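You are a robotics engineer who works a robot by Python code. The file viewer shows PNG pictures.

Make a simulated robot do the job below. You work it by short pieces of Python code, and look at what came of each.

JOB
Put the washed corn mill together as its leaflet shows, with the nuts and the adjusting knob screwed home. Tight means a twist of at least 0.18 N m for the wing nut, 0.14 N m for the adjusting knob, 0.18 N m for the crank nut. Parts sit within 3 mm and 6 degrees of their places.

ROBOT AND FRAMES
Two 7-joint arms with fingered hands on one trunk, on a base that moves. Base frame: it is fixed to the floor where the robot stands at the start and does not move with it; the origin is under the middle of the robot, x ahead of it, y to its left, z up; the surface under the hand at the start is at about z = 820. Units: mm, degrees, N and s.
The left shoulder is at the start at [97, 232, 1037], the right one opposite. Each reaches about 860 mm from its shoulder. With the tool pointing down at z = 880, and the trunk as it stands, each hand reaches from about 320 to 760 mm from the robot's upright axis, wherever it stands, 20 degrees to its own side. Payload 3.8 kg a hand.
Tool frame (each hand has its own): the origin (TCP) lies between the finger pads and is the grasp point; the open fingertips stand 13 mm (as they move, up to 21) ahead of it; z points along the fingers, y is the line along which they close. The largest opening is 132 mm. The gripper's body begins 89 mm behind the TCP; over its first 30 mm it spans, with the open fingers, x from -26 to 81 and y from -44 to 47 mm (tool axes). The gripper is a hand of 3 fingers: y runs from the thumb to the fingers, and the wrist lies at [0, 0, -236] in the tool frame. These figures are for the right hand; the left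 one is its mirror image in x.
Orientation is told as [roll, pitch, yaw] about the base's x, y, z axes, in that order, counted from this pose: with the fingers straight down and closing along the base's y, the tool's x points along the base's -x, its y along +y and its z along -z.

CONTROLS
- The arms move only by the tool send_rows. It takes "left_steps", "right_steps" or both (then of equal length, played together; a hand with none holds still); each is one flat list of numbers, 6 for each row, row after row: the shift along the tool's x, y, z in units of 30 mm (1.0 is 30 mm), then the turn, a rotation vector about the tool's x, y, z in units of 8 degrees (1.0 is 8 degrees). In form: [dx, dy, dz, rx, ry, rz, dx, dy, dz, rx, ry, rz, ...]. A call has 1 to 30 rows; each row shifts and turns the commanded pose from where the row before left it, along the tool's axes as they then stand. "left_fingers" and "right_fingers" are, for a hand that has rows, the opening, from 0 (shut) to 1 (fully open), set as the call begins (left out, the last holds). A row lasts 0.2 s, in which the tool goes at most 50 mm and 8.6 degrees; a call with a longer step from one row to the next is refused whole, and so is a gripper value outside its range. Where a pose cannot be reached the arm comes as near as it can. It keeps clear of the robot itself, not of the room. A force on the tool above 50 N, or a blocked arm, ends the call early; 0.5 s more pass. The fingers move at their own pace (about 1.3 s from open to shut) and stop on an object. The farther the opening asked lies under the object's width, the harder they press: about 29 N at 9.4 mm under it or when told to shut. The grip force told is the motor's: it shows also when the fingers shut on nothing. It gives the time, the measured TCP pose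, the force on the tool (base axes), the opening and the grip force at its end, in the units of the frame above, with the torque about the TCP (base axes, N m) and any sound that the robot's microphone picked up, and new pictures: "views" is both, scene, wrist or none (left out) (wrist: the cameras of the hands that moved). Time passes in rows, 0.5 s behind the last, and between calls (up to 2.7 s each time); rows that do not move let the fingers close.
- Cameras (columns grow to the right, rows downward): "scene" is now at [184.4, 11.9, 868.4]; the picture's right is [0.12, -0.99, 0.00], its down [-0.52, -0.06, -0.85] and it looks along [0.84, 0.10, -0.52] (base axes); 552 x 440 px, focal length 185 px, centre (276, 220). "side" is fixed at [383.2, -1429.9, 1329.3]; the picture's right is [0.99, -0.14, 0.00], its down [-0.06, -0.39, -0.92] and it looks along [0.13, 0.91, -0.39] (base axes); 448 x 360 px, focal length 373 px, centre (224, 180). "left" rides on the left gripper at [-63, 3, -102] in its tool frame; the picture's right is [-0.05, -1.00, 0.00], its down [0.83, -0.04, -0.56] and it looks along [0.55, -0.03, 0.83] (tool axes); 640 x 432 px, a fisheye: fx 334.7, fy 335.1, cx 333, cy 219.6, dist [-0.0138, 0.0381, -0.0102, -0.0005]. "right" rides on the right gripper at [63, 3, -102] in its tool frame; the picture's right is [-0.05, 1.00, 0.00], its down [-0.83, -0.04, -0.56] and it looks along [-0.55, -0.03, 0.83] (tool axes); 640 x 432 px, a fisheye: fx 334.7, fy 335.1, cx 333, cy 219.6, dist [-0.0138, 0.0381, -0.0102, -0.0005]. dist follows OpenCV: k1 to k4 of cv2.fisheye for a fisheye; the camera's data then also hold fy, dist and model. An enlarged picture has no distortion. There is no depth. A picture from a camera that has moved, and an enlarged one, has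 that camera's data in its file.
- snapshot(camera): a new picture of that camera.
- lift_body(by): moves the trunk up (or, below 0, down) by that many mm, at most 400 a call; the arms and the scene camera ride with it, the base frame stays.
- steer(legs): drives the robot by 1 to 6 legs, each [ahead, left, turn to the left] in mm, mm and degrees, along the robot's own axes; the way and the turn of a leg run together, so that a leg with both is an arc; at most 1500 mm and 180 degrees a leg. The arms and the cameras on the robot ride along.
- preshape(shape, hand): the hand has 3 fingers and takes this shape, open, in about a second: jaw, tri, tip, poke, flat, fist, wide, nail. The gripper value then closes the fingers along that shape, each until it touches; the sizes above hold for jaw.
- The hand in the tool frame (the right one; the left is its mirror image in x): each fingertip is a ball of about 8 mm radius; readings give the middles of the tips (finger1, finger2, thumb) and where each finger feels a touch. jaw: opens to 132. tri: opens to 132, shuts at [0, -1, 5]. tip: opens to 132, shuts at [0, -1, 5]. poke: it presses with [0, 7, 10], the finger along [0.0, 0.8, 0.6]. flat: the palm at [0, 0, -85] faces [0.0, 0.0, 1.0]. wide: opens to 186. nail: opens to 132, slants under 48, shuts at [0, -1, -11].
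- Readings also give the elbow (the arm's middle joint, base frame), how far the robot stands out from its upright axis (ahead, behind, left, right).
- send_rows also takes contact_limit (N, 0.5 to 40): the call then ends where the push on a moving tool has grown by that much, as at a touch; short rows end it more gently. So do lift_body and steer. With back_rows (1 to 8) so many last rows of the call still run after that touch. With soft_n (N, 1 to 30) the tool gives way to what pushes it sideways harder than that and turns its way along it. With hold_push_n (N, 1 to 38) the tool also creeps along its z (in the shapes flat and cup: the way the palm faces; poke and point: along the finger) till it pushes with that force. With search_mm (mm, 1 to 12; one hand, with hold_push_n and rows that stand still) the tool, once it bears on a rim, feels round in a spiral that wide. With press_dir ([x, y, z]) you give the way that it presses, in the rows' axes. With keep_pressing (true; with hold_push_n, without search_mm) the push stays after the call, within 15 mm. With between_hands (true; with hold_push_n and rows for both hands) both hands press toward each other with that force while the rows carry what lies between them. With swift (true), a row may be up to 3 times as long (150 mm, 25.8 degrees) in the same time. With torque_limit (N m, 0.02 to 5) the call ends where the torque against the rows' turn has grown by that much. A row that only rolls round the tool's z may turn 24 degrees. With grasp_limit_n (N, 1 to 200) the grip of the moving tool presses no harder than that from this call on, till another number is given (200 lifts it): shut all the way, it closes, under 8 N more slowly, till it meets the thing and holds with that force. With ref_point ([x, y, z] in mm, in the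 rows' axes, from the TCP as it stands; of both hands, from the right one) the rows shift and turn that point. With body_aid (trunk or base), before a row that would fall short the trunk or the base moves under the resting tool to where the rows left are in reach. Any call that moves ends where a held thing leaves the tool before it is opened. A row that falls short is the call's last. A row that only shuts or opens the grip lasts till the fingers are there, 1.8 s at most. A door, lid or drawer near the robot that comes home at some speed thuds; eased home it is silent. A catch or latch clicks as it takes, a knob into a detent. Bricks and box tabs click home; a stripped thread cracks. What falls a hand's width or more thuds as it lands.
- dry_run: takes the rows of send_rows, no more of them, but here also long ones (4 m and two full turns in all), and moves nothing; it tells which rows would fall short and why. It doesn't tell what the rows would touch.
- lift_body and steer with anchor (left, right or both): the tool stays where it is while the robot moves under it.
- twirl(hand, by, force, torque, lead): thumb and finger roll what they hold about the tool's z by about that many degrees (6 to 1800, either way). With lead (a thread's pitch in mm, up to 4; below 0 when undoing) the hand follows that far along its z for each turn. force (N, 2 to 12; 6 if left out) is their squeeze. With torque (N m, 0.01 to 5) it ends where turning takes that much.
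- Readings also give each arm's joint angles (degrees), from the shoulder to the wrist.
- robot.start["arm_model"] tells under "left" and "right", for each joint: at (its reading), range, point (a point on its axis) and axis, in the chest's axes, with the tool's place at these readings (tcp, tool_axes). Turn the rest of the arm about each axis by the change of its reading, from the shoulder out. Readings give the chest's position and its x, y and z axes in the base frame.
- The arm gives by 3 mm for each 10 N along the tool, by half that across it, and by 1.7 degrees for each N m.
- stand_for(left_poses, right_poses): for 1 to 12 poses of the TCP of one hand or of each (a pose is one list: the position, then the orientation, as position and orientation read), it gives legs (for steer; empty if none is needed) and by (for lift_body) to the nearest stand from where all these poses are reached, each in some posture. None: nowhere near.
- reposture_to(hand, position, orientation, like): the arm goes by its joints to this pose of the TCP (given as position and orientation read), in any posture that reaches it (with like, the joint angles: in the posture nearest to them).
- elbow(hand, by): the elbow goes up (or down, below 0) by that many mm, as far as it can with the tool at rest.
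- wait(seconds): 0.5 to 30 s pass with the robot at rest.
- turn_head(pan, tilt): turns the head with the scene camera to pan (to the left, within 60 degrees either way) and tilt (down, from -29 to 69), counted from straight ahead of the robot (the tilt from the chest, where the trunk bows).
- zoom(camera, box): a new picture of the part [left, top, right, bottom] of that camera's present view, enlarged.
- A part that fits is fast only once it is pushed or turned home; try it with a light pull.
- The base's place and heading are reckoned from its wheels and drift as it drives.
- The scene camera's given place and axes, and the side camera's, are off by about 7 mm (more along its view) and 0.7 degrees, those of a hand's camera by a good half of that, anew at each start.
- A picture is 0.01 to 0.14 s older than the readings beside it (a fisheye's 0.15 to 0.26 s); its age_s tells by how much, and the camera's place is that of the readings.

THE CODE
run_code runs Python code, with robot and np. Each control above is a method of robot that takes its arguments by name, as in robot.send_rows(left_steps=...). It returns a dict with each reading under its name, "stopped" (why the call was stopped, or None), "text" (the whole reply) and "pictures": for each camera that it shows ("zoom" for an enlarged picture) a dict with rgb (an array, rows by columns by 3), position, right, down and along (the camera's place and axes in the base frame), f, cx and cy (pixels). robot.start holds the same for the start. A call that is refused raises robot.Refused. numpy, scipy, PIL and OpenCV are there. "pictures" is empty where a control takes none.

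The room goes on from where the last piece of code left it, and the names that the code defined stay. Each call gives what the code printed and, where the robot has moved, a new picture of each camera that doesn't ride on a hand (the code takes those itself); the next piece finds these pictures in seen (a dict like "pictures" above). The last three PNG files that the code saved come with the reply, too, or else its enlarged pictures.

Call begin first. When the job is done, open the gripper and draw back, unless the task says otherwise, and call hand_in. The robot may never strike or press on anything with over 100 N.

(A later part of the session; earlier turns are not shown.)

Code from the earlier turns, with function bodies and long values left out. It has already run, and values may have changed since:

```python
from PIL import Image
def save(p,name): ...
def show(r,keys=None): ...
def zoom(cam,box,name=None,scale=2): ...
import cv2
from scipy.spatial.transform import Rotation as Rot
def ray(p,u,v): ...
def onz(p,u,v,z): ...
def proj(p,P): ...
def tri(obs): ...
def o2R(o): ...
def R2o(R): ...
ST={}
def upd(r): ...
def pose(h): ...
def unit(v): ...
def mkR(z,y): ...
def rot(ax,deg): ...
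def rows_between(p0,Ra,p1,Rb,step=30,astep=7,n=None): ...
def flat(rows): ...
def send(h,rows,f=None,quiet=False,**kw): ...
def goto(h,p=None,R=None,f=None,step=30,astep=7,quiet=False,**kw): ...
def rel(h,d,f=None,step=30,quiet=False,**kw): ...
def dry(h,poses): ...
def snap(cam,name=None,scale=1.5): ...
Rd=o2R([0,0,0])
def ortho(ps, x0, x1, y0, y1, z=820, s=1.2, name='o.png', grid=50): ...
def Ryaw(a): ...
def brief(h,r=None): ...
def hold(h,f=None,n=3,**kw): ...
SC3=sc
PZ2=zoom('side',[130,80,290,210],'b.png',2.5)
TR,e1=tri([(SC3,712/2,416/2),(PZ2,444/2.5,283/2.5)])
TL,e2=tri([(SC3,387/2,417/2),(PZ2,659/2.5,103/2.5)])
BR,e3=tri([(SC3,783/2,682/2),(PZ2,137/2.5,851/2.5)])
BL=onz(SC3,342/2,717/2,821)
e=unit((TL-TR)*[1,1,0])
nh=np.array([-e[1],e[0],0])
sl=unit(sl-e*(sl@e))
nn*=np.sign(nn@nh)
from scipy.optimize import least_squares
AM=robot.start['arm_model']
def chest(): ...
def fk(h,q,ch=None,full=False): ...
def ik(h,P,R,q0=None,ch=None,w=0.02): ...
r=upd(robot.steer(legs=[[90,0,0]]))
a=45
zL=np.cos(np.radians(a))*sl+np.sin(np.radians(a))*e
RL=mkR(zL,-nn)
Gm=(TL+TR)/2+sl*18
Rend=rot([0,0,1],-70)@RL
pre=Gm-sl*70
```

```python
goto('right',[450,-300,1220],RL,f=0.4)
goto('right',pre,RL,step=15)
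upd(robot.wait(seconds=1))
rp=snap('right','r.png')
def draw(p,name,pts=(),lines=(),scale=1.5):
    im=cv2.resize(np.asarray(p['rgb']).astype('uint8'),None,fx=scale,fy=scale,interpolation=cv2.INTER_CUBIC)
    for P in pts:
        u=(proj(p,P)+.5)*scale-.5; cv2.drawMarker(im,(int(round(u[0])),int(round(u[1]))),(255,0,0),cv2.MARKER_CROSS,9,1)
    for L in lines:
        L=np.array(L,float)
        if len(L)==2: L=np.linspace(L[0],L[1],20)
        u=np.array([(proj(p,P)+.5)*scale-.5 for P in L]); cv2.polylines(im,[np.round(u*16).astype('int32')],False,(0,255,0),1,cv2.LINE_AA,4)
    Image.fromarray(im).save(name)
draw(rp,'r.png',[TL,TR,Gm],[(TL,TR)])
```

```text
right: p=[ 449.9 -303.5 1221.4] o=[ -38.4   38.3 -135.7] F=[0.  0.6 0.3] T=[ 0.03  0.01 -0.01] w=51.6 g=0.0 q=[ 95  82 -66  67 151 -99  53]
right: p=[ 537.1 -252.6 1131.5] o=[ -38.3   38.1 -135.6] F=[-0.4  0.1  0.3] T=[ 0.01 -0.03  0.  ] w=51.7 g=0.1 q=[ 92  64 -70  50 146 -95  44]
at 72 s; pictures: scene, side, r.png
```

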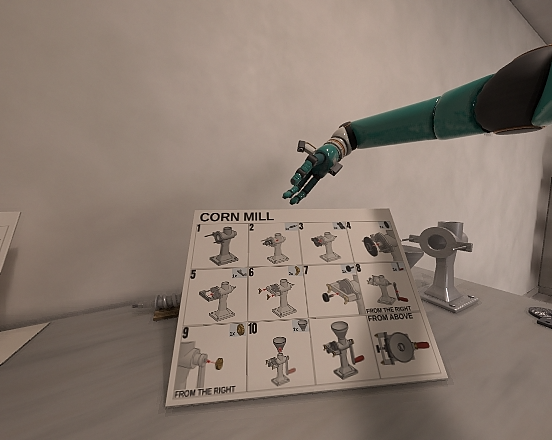

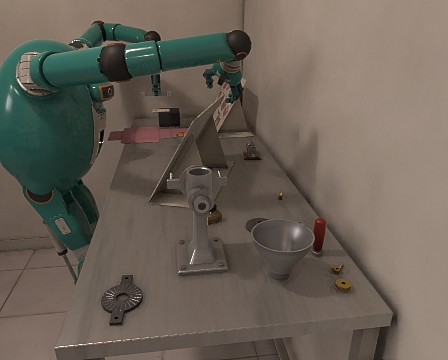

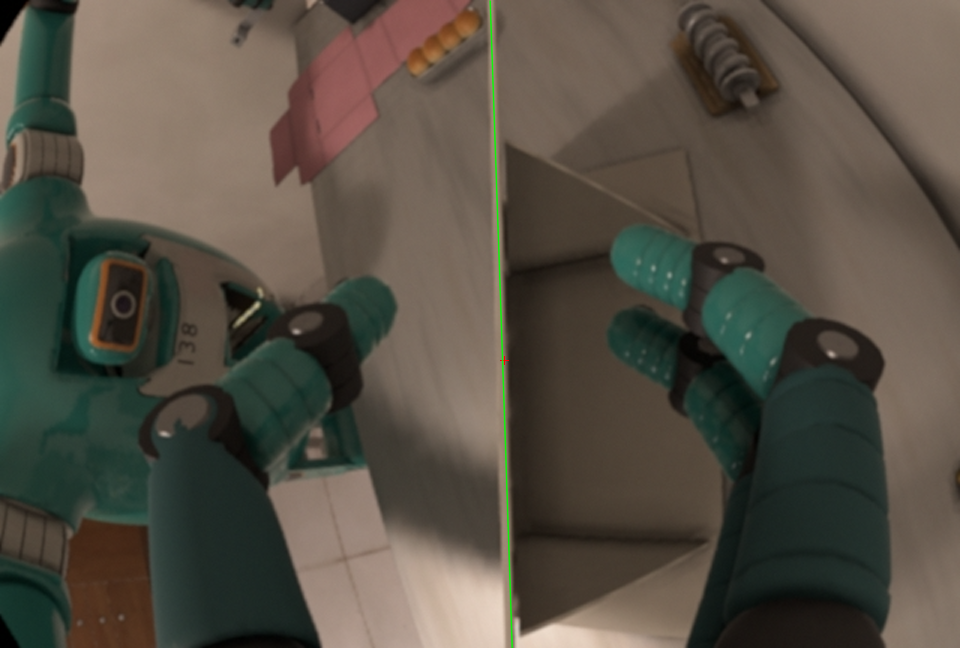

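```python
goto('right',Gm,RL,step=7,contact_limit=3)
hold('right',f=0.1,n=4)
hold('right',f=0,n=5,grasp_limit_n=15)
snap('right','r.png');
```

```text
right: p=[ 502.4 -241.1 1067.6] o=[ -37.6   38.3 -135.3] F=[ 0.2 -0.4 -0.5] T=[0.   0.01 0.03] w=51.7 g=0.1 q=[ 82  72 -68  69 146 -82  44]
right: p=[ 502.4 -241.  1067.7] o=[ -37.5   38.3 -135.3] F=[0.1 0.5 0.4] T=[ 0.   -0.01  0.02] w=12.7 g=0.1 q=[ 82  72 -68  69 146 -82  44]
right: p=[ 502.5 -240.9 1067.2] o=[ -37.5   38.3 -135.3] F=[0.3 0.2 0.2] T=[-0.01 -0.03 -0.01] w=0.0 g=15.2 q=[ 82  72 -68  69 146 -82  44] | right_touch: [[11.6, 2.5, 4.9], [-10.7, 1.0, 5.3], [0.1, -1.5, 3.1]]
at 79 s; pictures: scene, side, r.png
```

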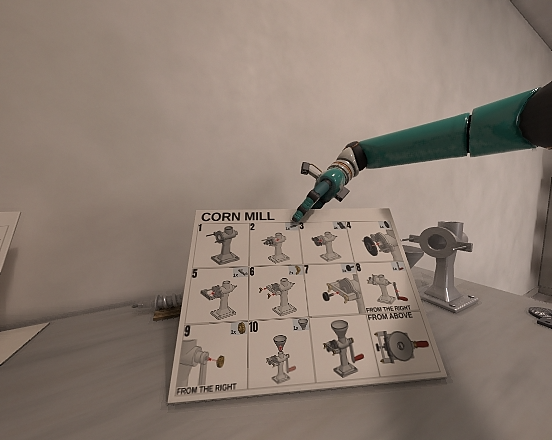

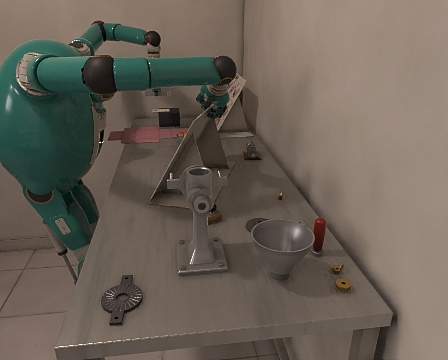

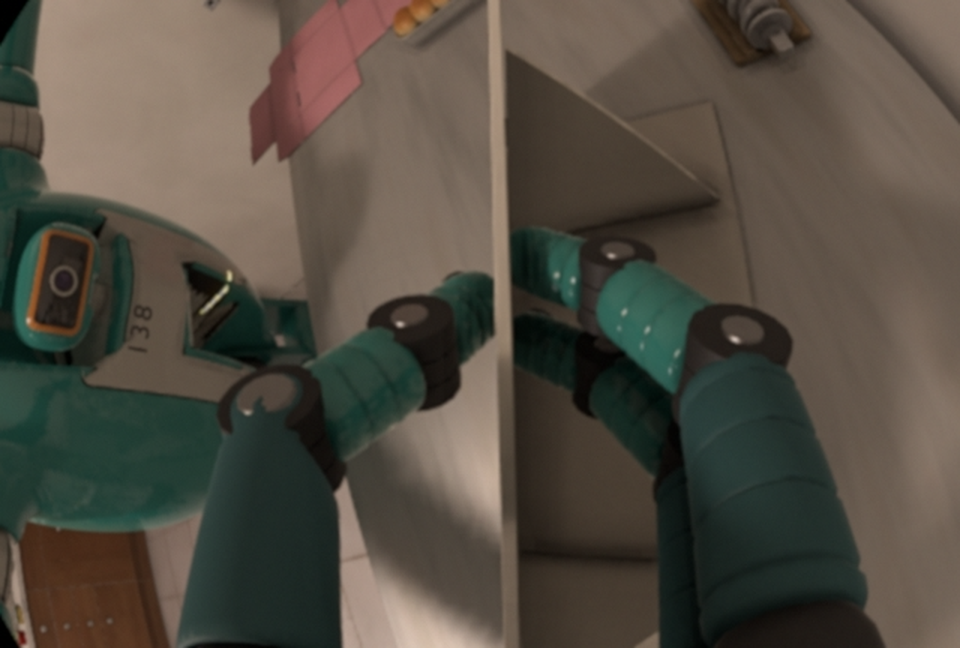

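```python
LEAF_GRIP=(pose('right')[0].copy(),pose('right')[1].copy())
hold('right',f=0,n=3,grasp_limit_n=200)
Rg=pose('right')[1]; zg=pose('right')[0][2]+2
goto('right',[495,-215,zg],Rg,step=5,contact_limit=8)
goto('right',[470,-200,zg],rot([0,0,1],-35)@Rg,step=5,astep=2,contact_limit=8)
snap('right','r.png');
```

```text
right: p=[ 502.6 -240.9 1067.3] o=[ -37.5   38.3 -135.3] F=[-0.6  0.4  0.3] T=[-0.06 -0.03 -0.03] w=0.0 g=29.1 q=[ 82  72 -68  69 146 -82  44] | right_touch: [[12.6, 2.0, 4.3], [-11.3, 2.5, 5.9], [0.0, -2.0, 3.1]]
right: p=[ 496.1 -215.8 1069.2] o=[ -37.6   38.4 -135.2] F=[-0.5 -0.6 -2.3] T=[-0.03 -0.05  0.02] w=0.0 g=28.4 q=[ 84  72 -70  75 146 -78  47] | right_touch: [[11.1, 2.0, 5.3], [-11.7, 2.2, 5.1], [-0.3, -0.9, 2.1]]
right: p=[ 469.6 -199.  1071. ] o=[ -37.7   38.3 -170.9] F=[ 0.8 -0.1 -2.2] T=[-0.05  0.    0.04] w=0.0 g=28.8 q=[ 84  92 -75 114 128 -35  91] | right_touch: [[11.4, 0.7, 5.2], [-11.7, 1.3, 4.4], [-0.1, -1.1, 3.1]]
at 86 s; pictures: scene, side, r.png
```

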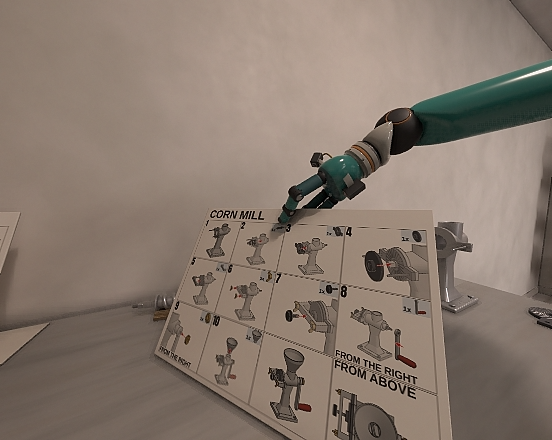

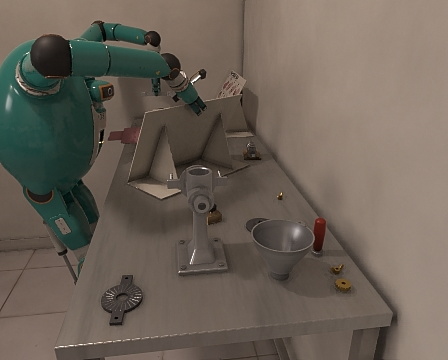

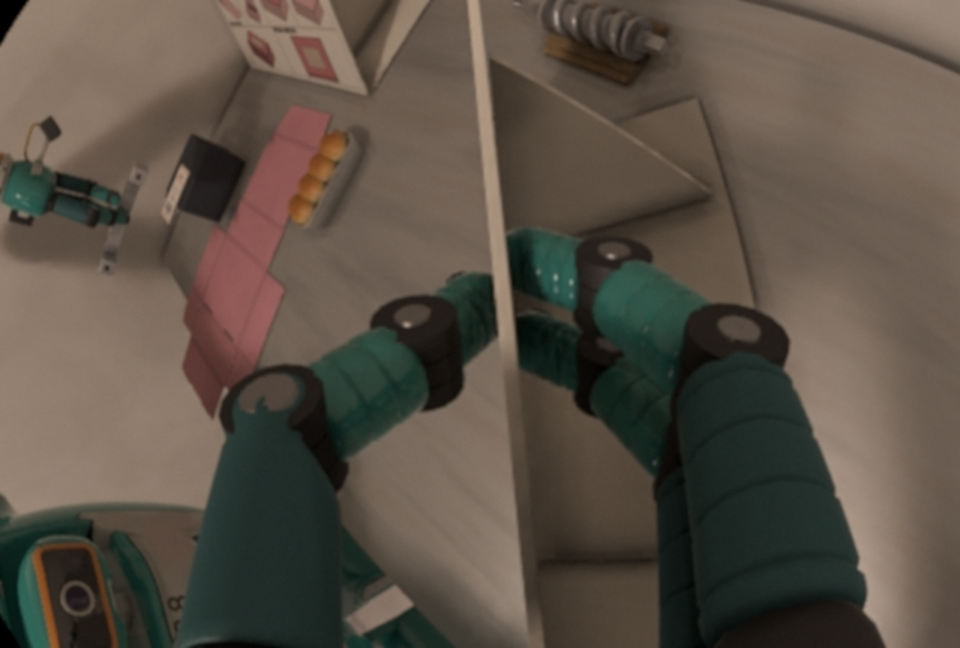

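```python
zg2=zg-1
dry('right',[([450,-170,zg2],rot([0,0,1],-52)@Rg),([435,-130,zg2],rot([0,0,1],-70)@Rg),([430,50,zg2],rot([0,0,1],-70)@Rg)])
r=goto('right',[450,-170,zg2],rot([0,0,1],-52)@Rg,step=5,astep=2,contact_limit=8)
r=goto('right',[435,-130,zg2],rot([0,0,1],-70)@Rg,step=5,astep=2,contact_limit=8)
rp=snap('right','r.png');ortho(rp,100,850,-400,400,s=1.1)
```

```text
every row is in reach
right fingertips at the last pose, as now bent (base frame): [[441.0, 42.0, 1068.0], [424.0, 49.0, 1052.0], [431.0, 57.0, 1068.0]]
right: p=[ 449.3 -170.1 1066. ] o=[-37.   38.3 172.9] F=[-0.6 -0.1 -0.1] T=[-0.03  0.    0.11] w=0.0 g=28.8 q=[ 97  94 -87 132  78 -28 155] | right_touch: [[10.7, 1.4, 3.6], [-12.1, 2.2, 4.3], [0.6, -0.9, 4.8]]
right: p=[ 434.5 -130.2 1069.1] o=[-37.9  38.  154.7] F=[ 0.8  0.7 -1.3] T=[-0.02 -0.05  0.05] w=0.0 g=29.3 q=[ 49  52 -20 140  48 -89 173] | right_touch: [[11.0, 1.4, 4.8], [-12.7, 1.7, 3.8], [0.3, -1.0, 3.3]]
at 91 s; pictures: scene, side, r.png, o.png
```

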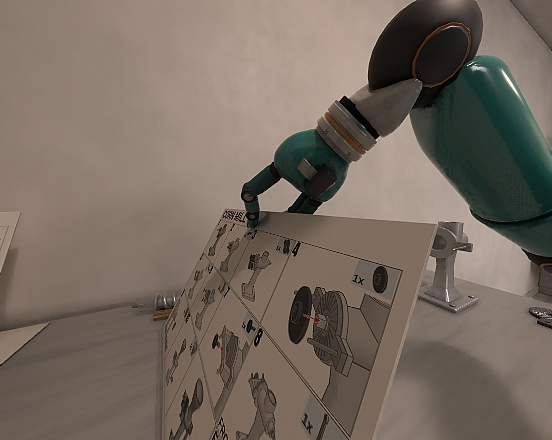

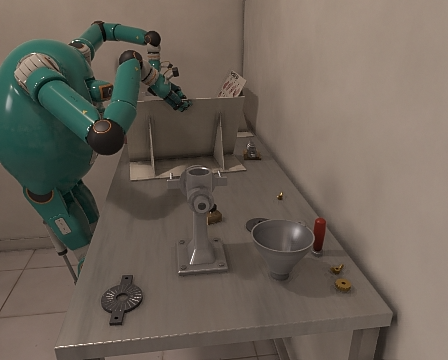

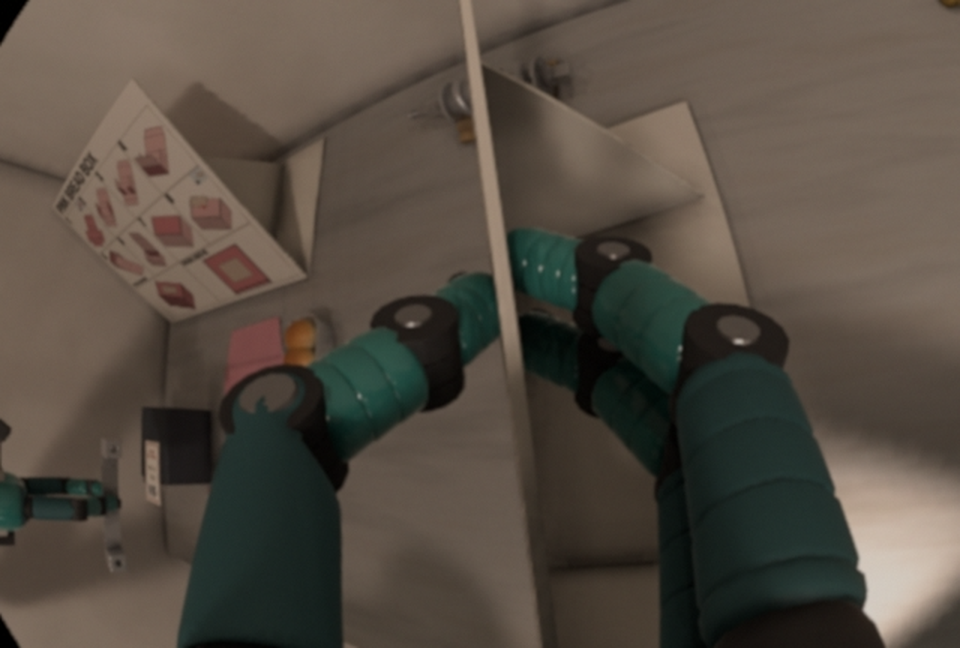

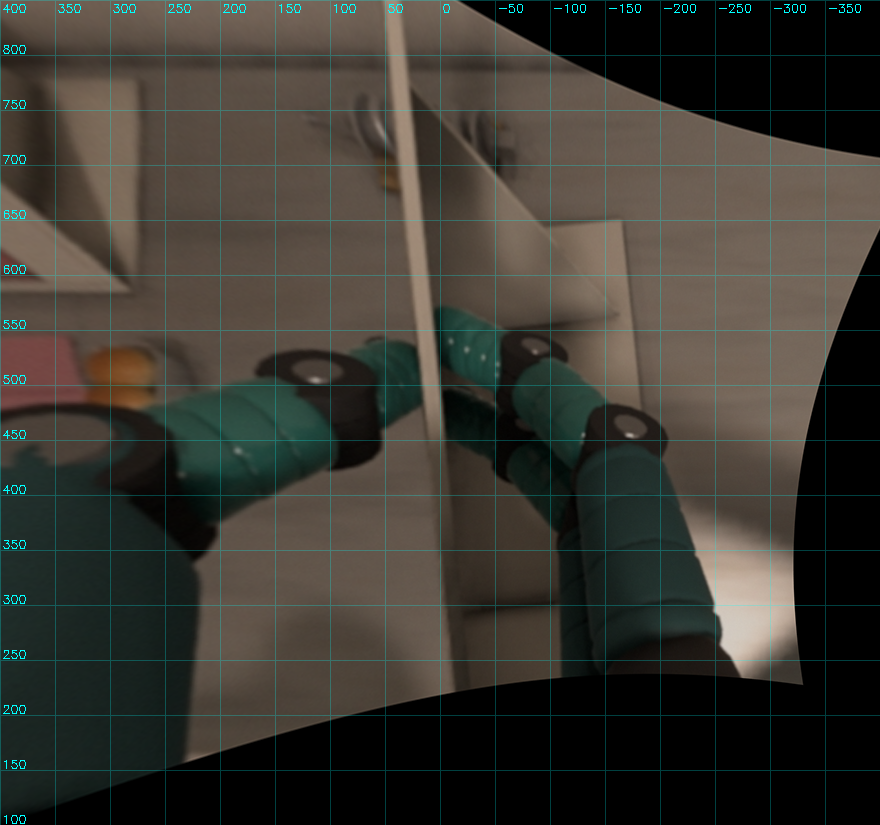

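```python
print(ST['right_elbow'])
for y in (-80,-30,10,45):
    r=goto('right',[430,y,zg2],rot([0,0,1],-70)@Rg,step=5,astep=2,contact_limit=8); print(ST['right_elbow'])
    if r['stopped']: break
rp=snap('right','r.png');ortho(rp,100,850,-400,400,s=1.1)
```

```text
[212.0, -454.8, 1053.2]
right: p=[ 428.7  -80.6 1066.6] o=[-36.9  38.5 155.3] F=[ 0.7 -0.5 -2.1] T=[-0.03  0.04  0.  ] w=0.0 g=29.1 q=[  54   38  -25  139   39 -101  172] | right_touch: [[10.6, 1.0, 4.5], [-12.1, 2.3, 4.5], [0.1, -1.5, 3.0]]
[244.1, -384.9, 1017.4]
right: p=[ 430.8  -30.3 1069.2] o=[-37.8  37.9 154.1] F=[ 0.3 -0.2 -2.4] T=[-0.11 -0.01  0.02] w=0.0 g=29.4 q=[  57   27  -29  135   31 -106  173] | right_touch: [[11.0, 1.1, 5.1], [-11.2, 2.4, 4.2], [0.3, -0.5, 2.3]]
[265.9, -324.7, 1008.1]
right: p=[ 430.8   11.6 1070.8] o=[-37.5  38.6 155. ] F=[ 0.   0.1 -1.4] T=[-0.06  0.01 -0.01] w=0.0 g=29.0 q=[  60   21  -33  131   25 -108  173] | right_touch: [[9.9, 1.4, 4.5], [-11.9, 1.5, 3.9], [-0.7, -0.8, 3.2]]
[278.0, -282.4, 1006.5]
right: p=[ 430.3   43.6 1065.4] o=[-37.5  38.5 154.3] F=[-0.2  0.9 -1.1] T=[-0.01  0.01  0.  ] w=0.0 g=29.6 q=[  59   11  -34  127   16 -110  167] | right_touch: [[10.9, 0.4, 5.4], [-12.0, 3.1, 4.1], [0.4, -0.9, 3.7]]
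[264.8, -231.3, 987.3]
at 100 s; pictures: scene, side, r.png, o.png
```

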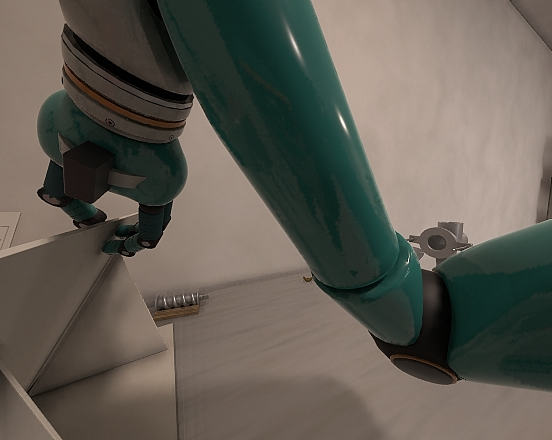

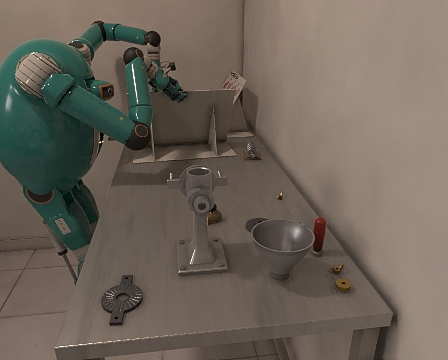

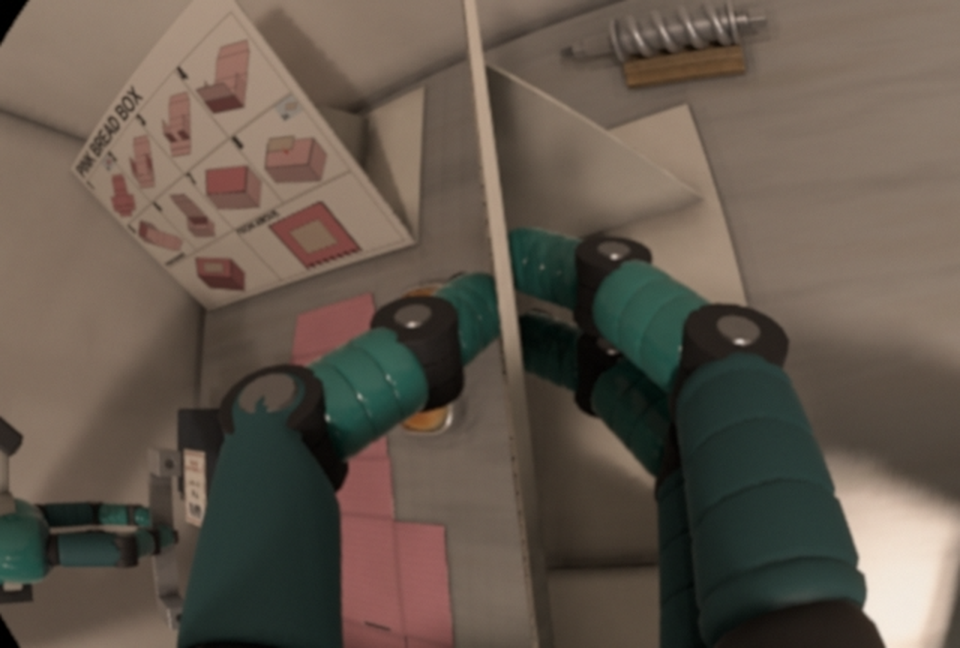

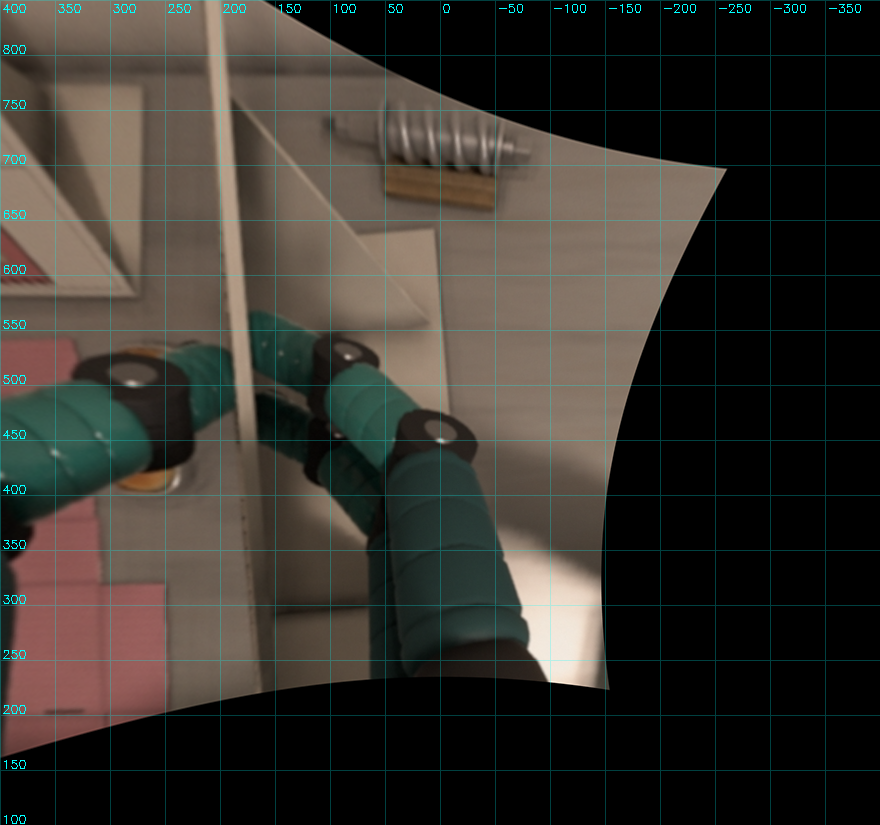

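```python
Rend=rot([0,0,1],-70)@Rg
r=goto('right',[428,66,1065],Rend,step=4,astep=2,contact_limit=8)
hold('right',n=4)
LEAF_PARK=(pose('right')[0].copy(),pose('right')[1].copy())
hold('right',f=0.3,n=5)
slE=rot([0,0,1],-70)@sl
rel('right',-slE*50,step=8)
rp=snap('right','r.png')
```

```text
right: p=[ 427.2   66.1 1066.3] o=[-37.4  38.  154.9] F=[-0.1 -1.   1.2] T=[ 0.   -0.05  0.01] w=0.0 g=29.0 q=[  55    0  -30  124    7 -112  157] | right_touch: [[10.7, 0.3, 4.8], [-12.1, 1.9, 4.1], [0.1, -0.6, 2.5]]
right: p=[ 427.1   66.3 1066.3] o=[-37.4  38.  154.9] F=[ 0.1 -1.5 -0.6] T=[-0.03 -0.04 -0.03] w=0.0 g=28.8 q=[  55    0  -30  125    7 -112  158] | right_touch: [[11.5, 1.2, 4.4], [-11.8, 2.0, 4.2], [-1.0, -1.7, 2.8]]
right: p=[ 427.1   66.5 1066.3] o=[-37.7  37.9 154.8] F=[-1.4  0.2 -0.4] T=[ 0.04 -0.02  0.02] w=40.0 g=0.0 q=[  55    0  -30  124    7 -112  158]
right: p=[ 428.6   43.4 1110.1] o=[-37.7  37.9 154.8] F=[ 0.2 -0.4  0.7] T=[-0.01 -0.04  0.  ] w=40.1 g=0.1 q=[  66   11  -30  127   23 -115  170]
at 107 s; pictures: scene, side, r.png
```

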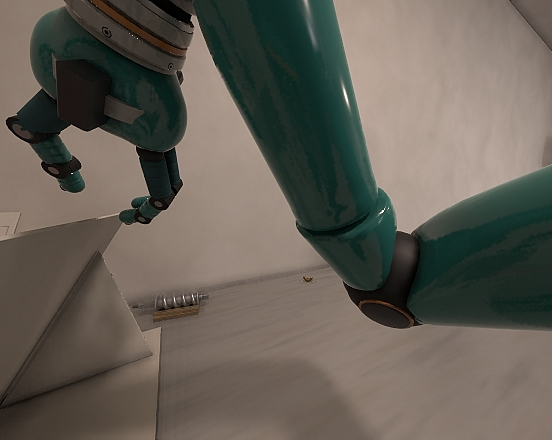

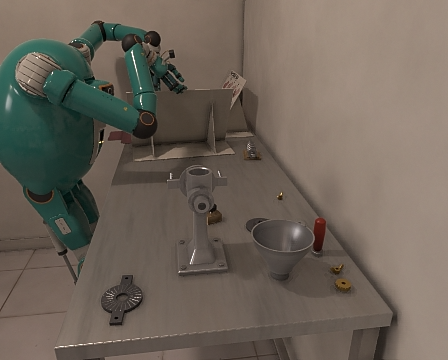

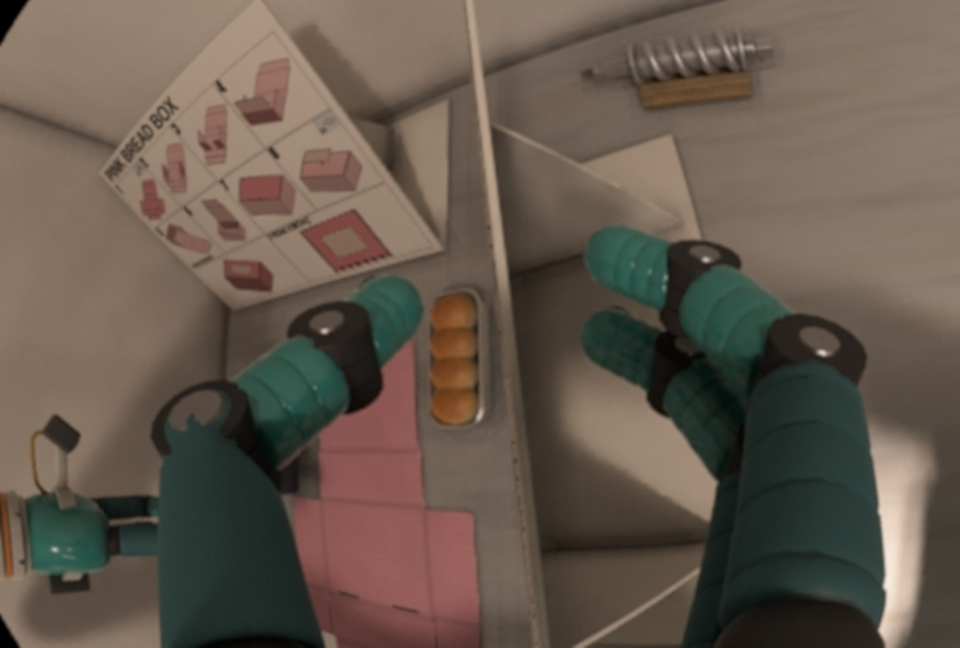

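```python
goto('right',[450,-20,1150],Rend,step=15); print(ST['right_elbow'])
Rn=rot([0,1,0],-20)@Rd
dry('right',[([480,-150,1170],rot([0,0,1],-35)@Rg),([450,-280,1200],Rn)])
goto('right',[480,-150,1170],rot([0,0,1],-35)@Rg,step=20,astep=5); print(ST['right_elbow'])
goto('right',[450,-280,1200],Rn,step=20,astep=6); print(ST['right_elbow'])
goto('left',[380,330,1190],Ryaw(0),step=20); print(ST['left_elbow'])
```

```text
right: p=[ 448.2  -22.1 1150.5] o=[-37.4  38.3 154.9] F=[ 0.2  0.3 -0.7] T=[-0.01 -0.01 -0.01] w=40.1 g=0.1 q=[  69   21  -20  128   36 -115  168]
[304.2, -277.1, 1056.8]
every row is in reach
right fingertips at the last pose, as now bent (base frame): [[439.0, -252.0, 1192.0], [462.0, -252.0, 1200.0], [450.0, -308.0, 1197.0]]
right: p=[ 479.  -148.5 1170.7] o=[ -37.2   38.6 -170.2] F=[-0.5  0.9  0.1] T=[ 0.   -0.03  0.  ] w=40.1 g=0.0 q=[ 59  41   4 108  81 -99 120]
[259.1, -404.9, 1067.7]
right: p=[ 451.4 -278.6 1200.4] o=[  0.2 -19.8   0.2] F=[-0.2 -1.2  0.3] T=[-0.01  0.01  0.01] w=40.1 g=0.0 q=[  99   80  -52  104   97 -102  -40]
[194.9, -484.5, 1291.0]
left: p=[ 379.4  329.4 1190.9] o=[0.3 0.  0. ] F=[-0.9  0.4 -2.5] T=[ 0.01 -0.01 -0.03] w=5.4 g=29.2 q=[108  86 -68 100 -66 109 -47] | left_touch: [[-11.2, 1.5, 3.3], [12.1, 2.0, 3.9], [0.7, -9.1, 3.4]]
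[155.1, 500.2, 1321.5]
at 119 s; pictures: scene, side
```

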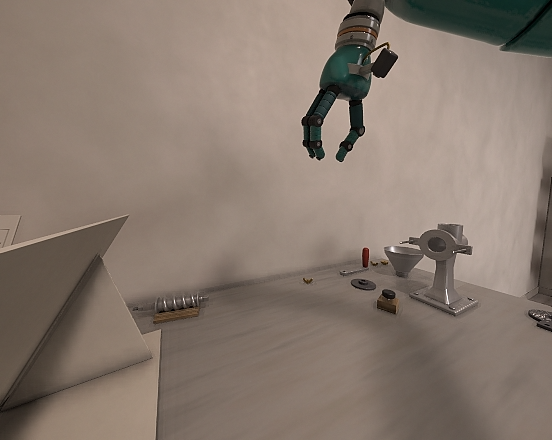

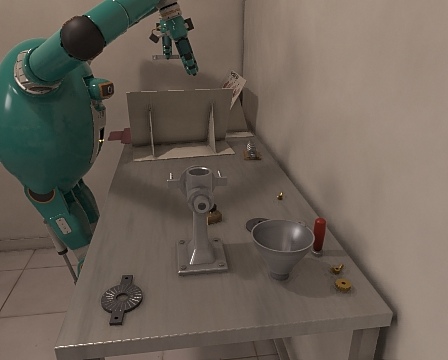

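```python
r=upd(robot.steer(legs=[[0,-400,0]])); print(r['robot x, y, heading'],r['stopped']); brief('left')
snap('left','l.png');
```

```text
[-13.6, -398.4, 0.3] None
left: p=[ 380.2  -68.  1191.3] o=[0.  0.1 0.2] F=[-0.2  0.  -0.7] T=[ 0.05 -0.02  0.  ] w=5.5 g=29.4 q=[107  86 -68 100 -66 109 -48] | left_touch: [[-11.1, 1.5, 2.7], [12.9, 1.7, 3.7], [0.4, -9.2, 3.0]]
at 122 s; pictures: scene, side, l.png
```

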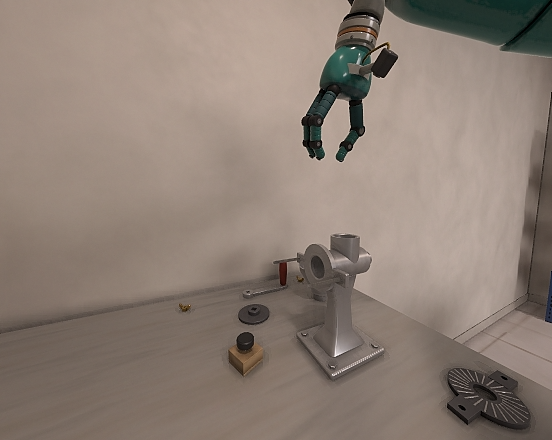

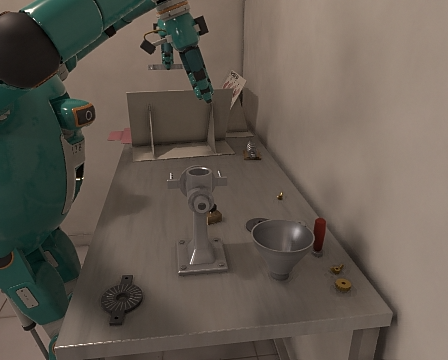

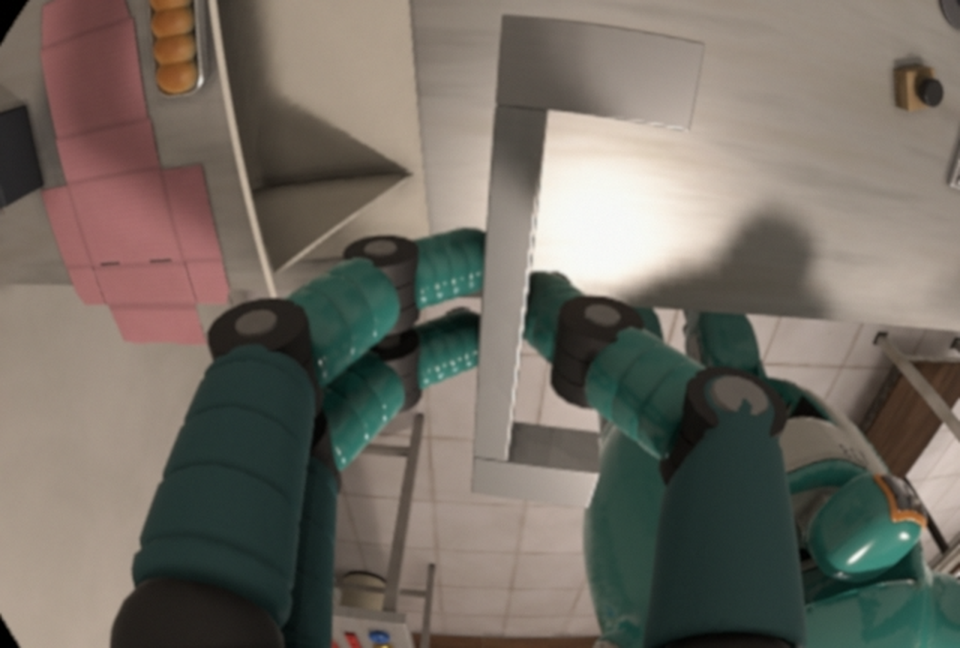

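```python
goto('left',[360,-300,1100],Ryaw(0),step=25)
goto('left',[360,-330,860],Ryaw(0),step=20)
goto('left',[360,-330,830],Ryaw(0),step=2,contact_limit=3)
hold('left',f=0.25,n=5)
rel('left',[0,0,80],step=10)
snap('left','l.png');
```

```text
left: p=[ 361.3 -299.3 1098.5] o=[0.1 0.1 0.2] F=[ 0.5  0.3 -1.3] T=[ 0.01  0.   -0.01] w=5.5 g=29.1 q=[109  57 -73 111 -68  92 -11] | left_touch: [[-11.4, 0.9, 3.0], [11.9, 2.1, 4.6], [-0.2, -9.2, 3.4]]
left: p=[ 358.7 -330.1  861.9] o=[-0.1 -0.1 -0.3] F=[ 0.1  1.  -1.1] T=[ 0.01 -0.02  0.01] w=6.0 g=28.8 q=[ 89  43 -88 111 -97  74  -4] | left_touch: [[-10.9, 1.1, 2.7], [11.1, 2.7, 3.7], [-0.3, -10.4, 3.0]]
left: p=[ 360.6 -331.2  833.7] o=[-0.1 -0.1 -0.2] F=[ 0.2 -0.4 -1. ] T=[0.04 0.02 0.07] w=6.1 g=29.0 q=[  86   42  -89  109 -100   72   -4] | left_touch: [[-11.1, 1.2, 3.0], [12.3, 2.6, 3.8], [0.2, -7.6, 4.3]] | stopped in row 16 (left hand): the force on the tool changed by as much as was asked; the commanded pose now lies on the row's line, as far along as the tool got
left: p=[ 360.6 -331.2  833.9] o=[-0.1 -0.1 -0.3] F=[ 0.3 -0.7  0.5] T=[ 0.01 -0.03  0.02] w=34.2 g=0.1 q=[  86   42  -89  109 -100   72   -4] | left_touch: [[-10.1, 24.0, 13.6], -, -]
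left: p=[ 361.4 -330.2  914.4] o=[-0.1 -0.1 -0.3] F=[-0.4 -0.2 -0.7] T=[ 0.    0.   -0.02] w=34.0 g=0.1 q=[ 93  46 -84 113 -91  78  -4]
at 136 s; pictures: scene, side, l.png
```

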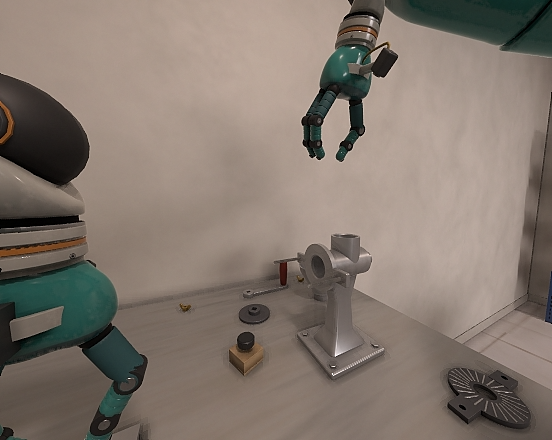

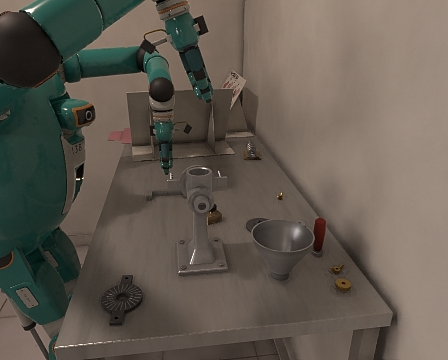

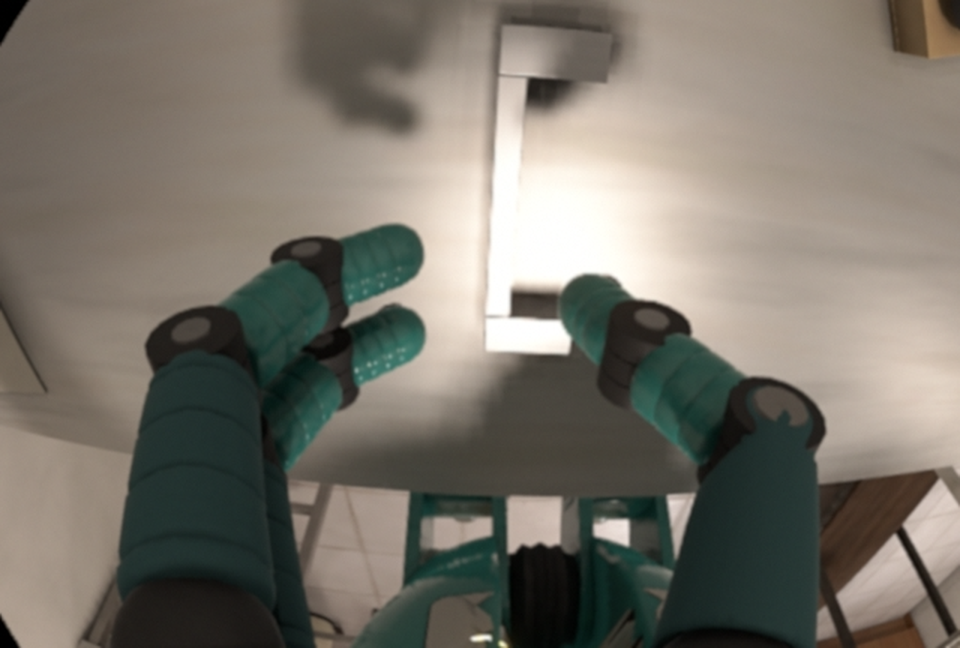

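```python
def zoom_at(cam,P,size=110,name=None,scale=1.5,base=None):
    b=base or snap(cam); u=proj(b,P); H,W=b['rgb'].shape[:2]; w=size;h=size*H/W
    x0=np.clip(u[0]-w/2,0,W-w); y0=np.clip(u[1]-h/2,0,H-h)
    return zoom(cam,[round(x0),round(y0),round(x0+w),round(y0+h)],name,scale)
KN=np.array([487,-521,860.])
goto('left',[450,-380,960],rot([1,0,0],-20)@Ryaw(60),f=1,step=20)
upd(robot.wait(seconds=1))
b=snap('left','l.png'); print(proj(b,KN))
z=zoom_at('left',KN,160,'a.png',base=b); print({k:v for k,v in z.items() if k!='rgb'}, {k:v for k,v in b.items() if k!='rgb'})
z2=zoom_at('scene',KN,92,'b.png')
```

```text
left: p=[ 449.1 -380.2  959.1] o=[-10.   17.2  59.1] F=[ 0.2 -0.2  0.2] T=[0.   0.   0.01] w=131.6 g=0.0 q=[ 90  46 -76  95 -81  68  36]
[424.83 192.73]
{'position': array([ 477.3, -292.8, 1035.4]), 'right': array([ 0.9 , -0.42,  0.15]), 'down': array([-0.37, -0.51,  0.78]), 'along': array([-0.25, -0.75, -0.61]), 'f': 1180.9, 'cx': -42.4, 'cy': 426.2, 'age_s': 0.16} {'position': array([ 477.3, -292.8, 1035.4]), 'right': array([ 0.9 , -0.42,  0.15]), 'down': array([-0.37, -0.51,  0.78]), 'along': array([-0.25, -0.75, -0.61]), 'f': 334.7, 'cx': 333.0, 'cy': 219.6, 'fy': 335.1, 'dist': array([-0.01,  0.04, -0.01, -0.  ]), 'model': 'fisheye', 'age_s': 0.16}
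at 139 s; pictures: scene, side, l.png, a.png, b.png
```

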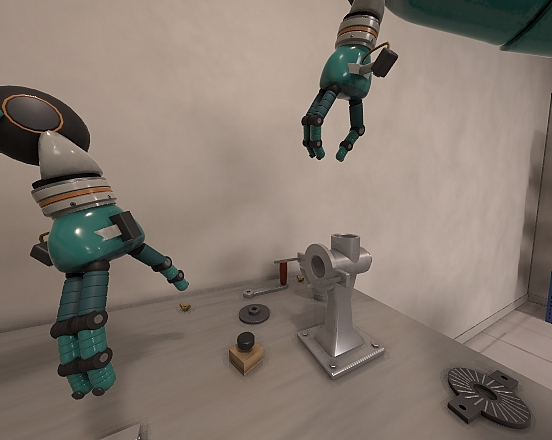

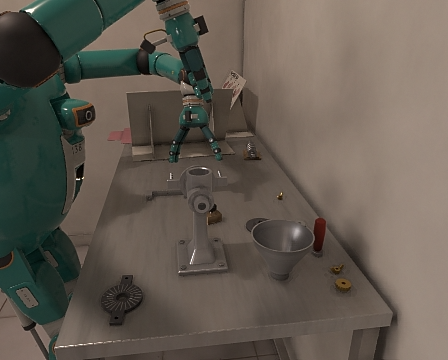

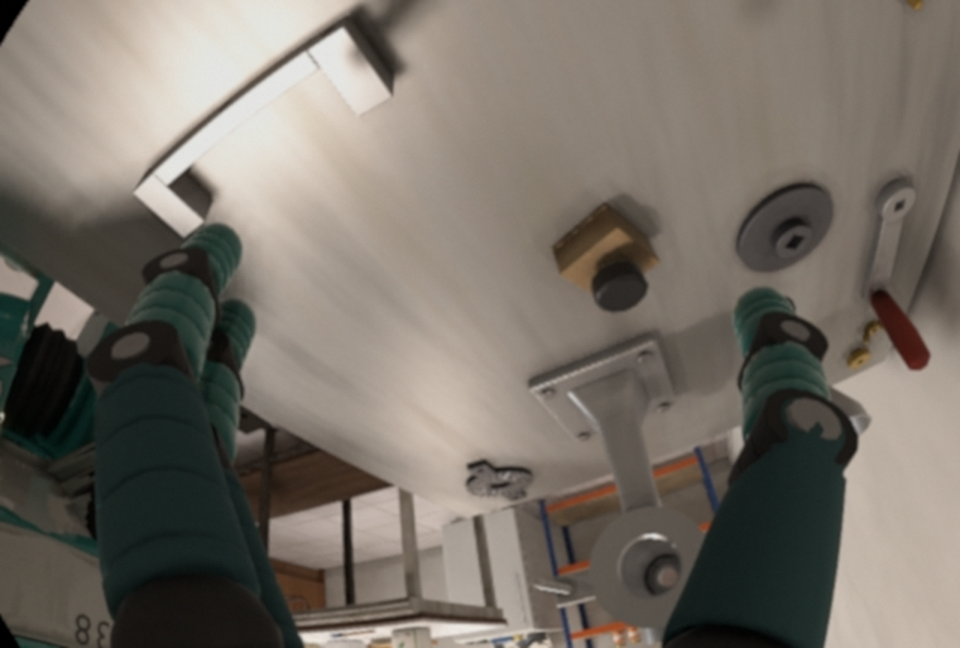

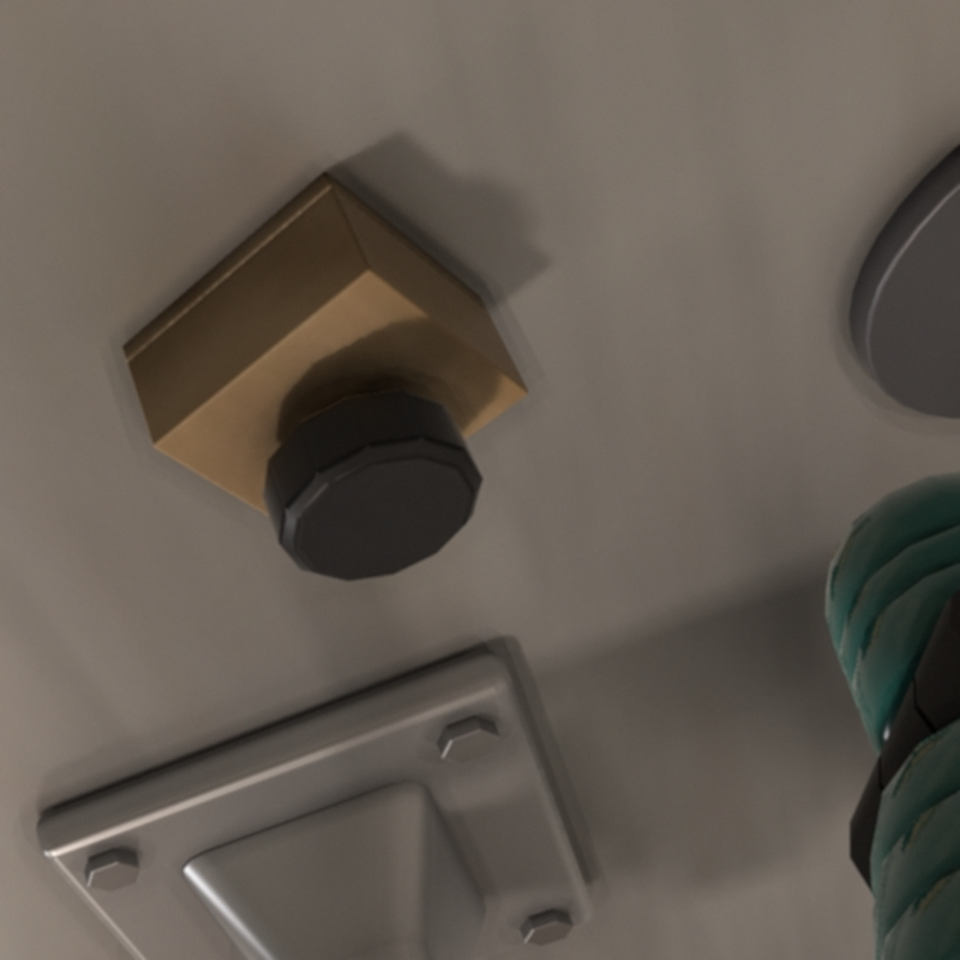

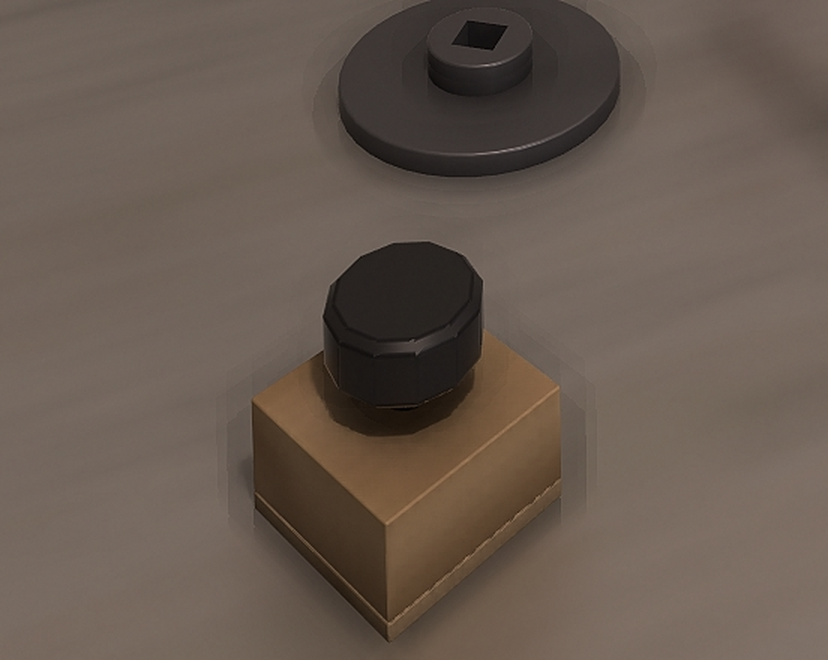

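```python
OBST={'mill':([365,-790,820],[502,-575,1045]),'leaf':([215,10,820],[645,215,1090]),'hopper':([525,-860,820],[675,-710,945]),'crank':([690,-735,820],[740,-540,925]),'knob':([455,-550,820],[515,-490,875]),'wall':([785,-2000,0],[900,2000,2500]),'table':([168,-930,760],[785,800,820]),'auger':([660,-90,820],[745,105,870])}
def hand_spheres(h,P,R,w=132):
    s=1 if h=='right' else -1; a=w/2+8
    L=[([0,-a,3],11),([12,a,3],11),([-12,a,3],11),([0,-max(a*.8,38),-35],14),([12,max(a*.8,38),-35],14),([-12,max(a*.8,38),-35],14),([0,-38,-70],16),([0,38,-70],26),([0,0,-115],46),([0,0,-170],42),([0,0,-236],50),([s*66,3,-108],26)]
    return [(P+R@np.array(c,float),r) for c,r in L]
def arm_spheres(h,q,ch=None):
    P,R,pts=fk(h,q,ch,True)
    return [(pts[3],58),((pts[3]+pts[5])/2,45),(pts[3]*.75+pts[5]*.25,48),(pts[3]*.25+pts[5]*.75,42),((pts[3]+pts[1])/2,55)]
def clearance(S,skip=()):
    best=(1e9,None)
    for n,(lo,hi) in OBST.items():
        if n in skip: continue
        for c,r in S:
            d=np.linalg.norm(np.maximum(0,np.maximum(np.array(lo)-c,c-np.array(hi))))-r
            if d<best[0]: best=(round(float(d),1),n)
    return best
CAMT={'left':(np.array([-63,3,-102.]),np.array([0.55,-0.03,0.83])),'right':(np.array([63,3,-102.]),np.array([-0.55,-0.03,0.83]))}
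def cam_axes_tool(h):
    p=snap(h); P,R=pose(h); return R.T@(p['position']-P), R.T@np.column_stack([p['right'],p['down'],p['along']])
upd(robot.wait(seconds=0.5))
CT={h:cam_axes_tool(h) for h in('left','right')}; print(CT)
def view_poses(h,T,n,rng,yaws,ok,dist=(170,320)):
    out=[];tries=0
    while len(out)<n and tries<3000:
        tries+=1
        yaw=yaws[len(out)%len(yaws)]+rng.uniform(-12,12)
        R=rot([0,1,0],rng.uniform(-40,10))@rot([1,0,0],rng.uniform(-40,40))@Ryaw(yaw)
        cpos,cax=CT[h]; dcam=unit([rng.uniform(-.35,.35),rng.uniform(-.5,.4),1]); d=rng.uniform(*dist)
        dirw=R@cax@dcam
        if dirw[2]>-0.6: continue
        C=T-dirw*d; P=C-R@cpos
        if not ok(P,R): continue
        if clearance(hand_spheres(h,P,R))[0]<30: continue
        q,er=ik(h,P,R)
        rg=np.array(AM[h]['range'])
        if er>1 or np.min(np.minimum(q-rg[:,0],rg[:,1]-q))<12 or q[3]<25 or abs(q[5])<30 or clearance(arm_spheres(h,q))[0]<40: continue
        out.append((P,R,q))
    return out
rng=np.random.default_rng(1)
KN=np.array([483,-521,862.])
VP=view_poses('left',KN,12,rng,[80,80,60,40,20,0,0,-20,-40,-60,-80,-80],lambda P,R:P[1]>-500 and P[0]>330)
for P,R,q in VP: print(P,R2o(R),q.round())
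```

```text
{'left': (array([ -62.86,    2.86, -101.51]), array([[-0.05,  0.83,  0.55],
       [-1.  , -0.04, -0.03],
       [ 0.  , -0.56,  0.83]])), 'right': (array([  61.22,    1.96, -102.71]), array([[-0.05, -0.83, -0.55],
       [ 1.  , -0.04, -0.03],
       [-0.  , -0.55,  0.83]]))}
[ 428.16 -447.12  951.03] [ 3.24 29.2  83.04] [ 88.  39. -75.  90. -74.  62.  55.]
[ 528.6  -422.71  960.24] [-19.44  -4.45  89.31] [106.  25. -90.  78. -97.  75.  75.]
[ 392.64 -415.77  995.47] [-27.19 -23.65  69.23] [ 121.   25.  -98.  114. -104.   83.   89.]
[ 475.09 -444.34  976.92] [  0.7  -44.58  41.69] [ 121.    5. -107.   75.  -94.   89.   44.]
[ 543.69 -453.69  940.66] [-10.92  -6.46  10.46] [ 99.  22. -82.  62. -86.  70. -21.]
[ 417.1  -417.66  988.97] [-19.87 -16.43  11.16] [ 100.   45.  -82.  116. -105.   64.   15.]
[ 503.52 -393.77 1019.05] [-18.65 -22.95  -7.57] [ 97.  49. -78. 100. -95.  59. -26.]
[ 438.1  -425.14  924.84] [-18.36 -22.88 -14.  ] [  93.   44.  -88.  110. -110.   50.  -15.]
[ 501.45 -472.23  974.79] [-28.21 -26.47 -37.2 ] [ 83.  34. -64.  79. -80.  60. -79.]
[ 492.42 -474.85  927.52] [  4.14 -31.43 -73.16] [ 95.  36. -89.  90. -93.  43. -86.]
[ 465.27 -472.3   944.74] [  25.15  -30.25 -102.55] [ 100.   41.  -96.  104. -110.   34.  -88.]
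[ 457.67 -454.28  913.52] [  2.12 -27.97 -83.62] [  94.   38.  -89.   93.  -84.   46. -103.]
at 140 s; pictures: scene, side
```

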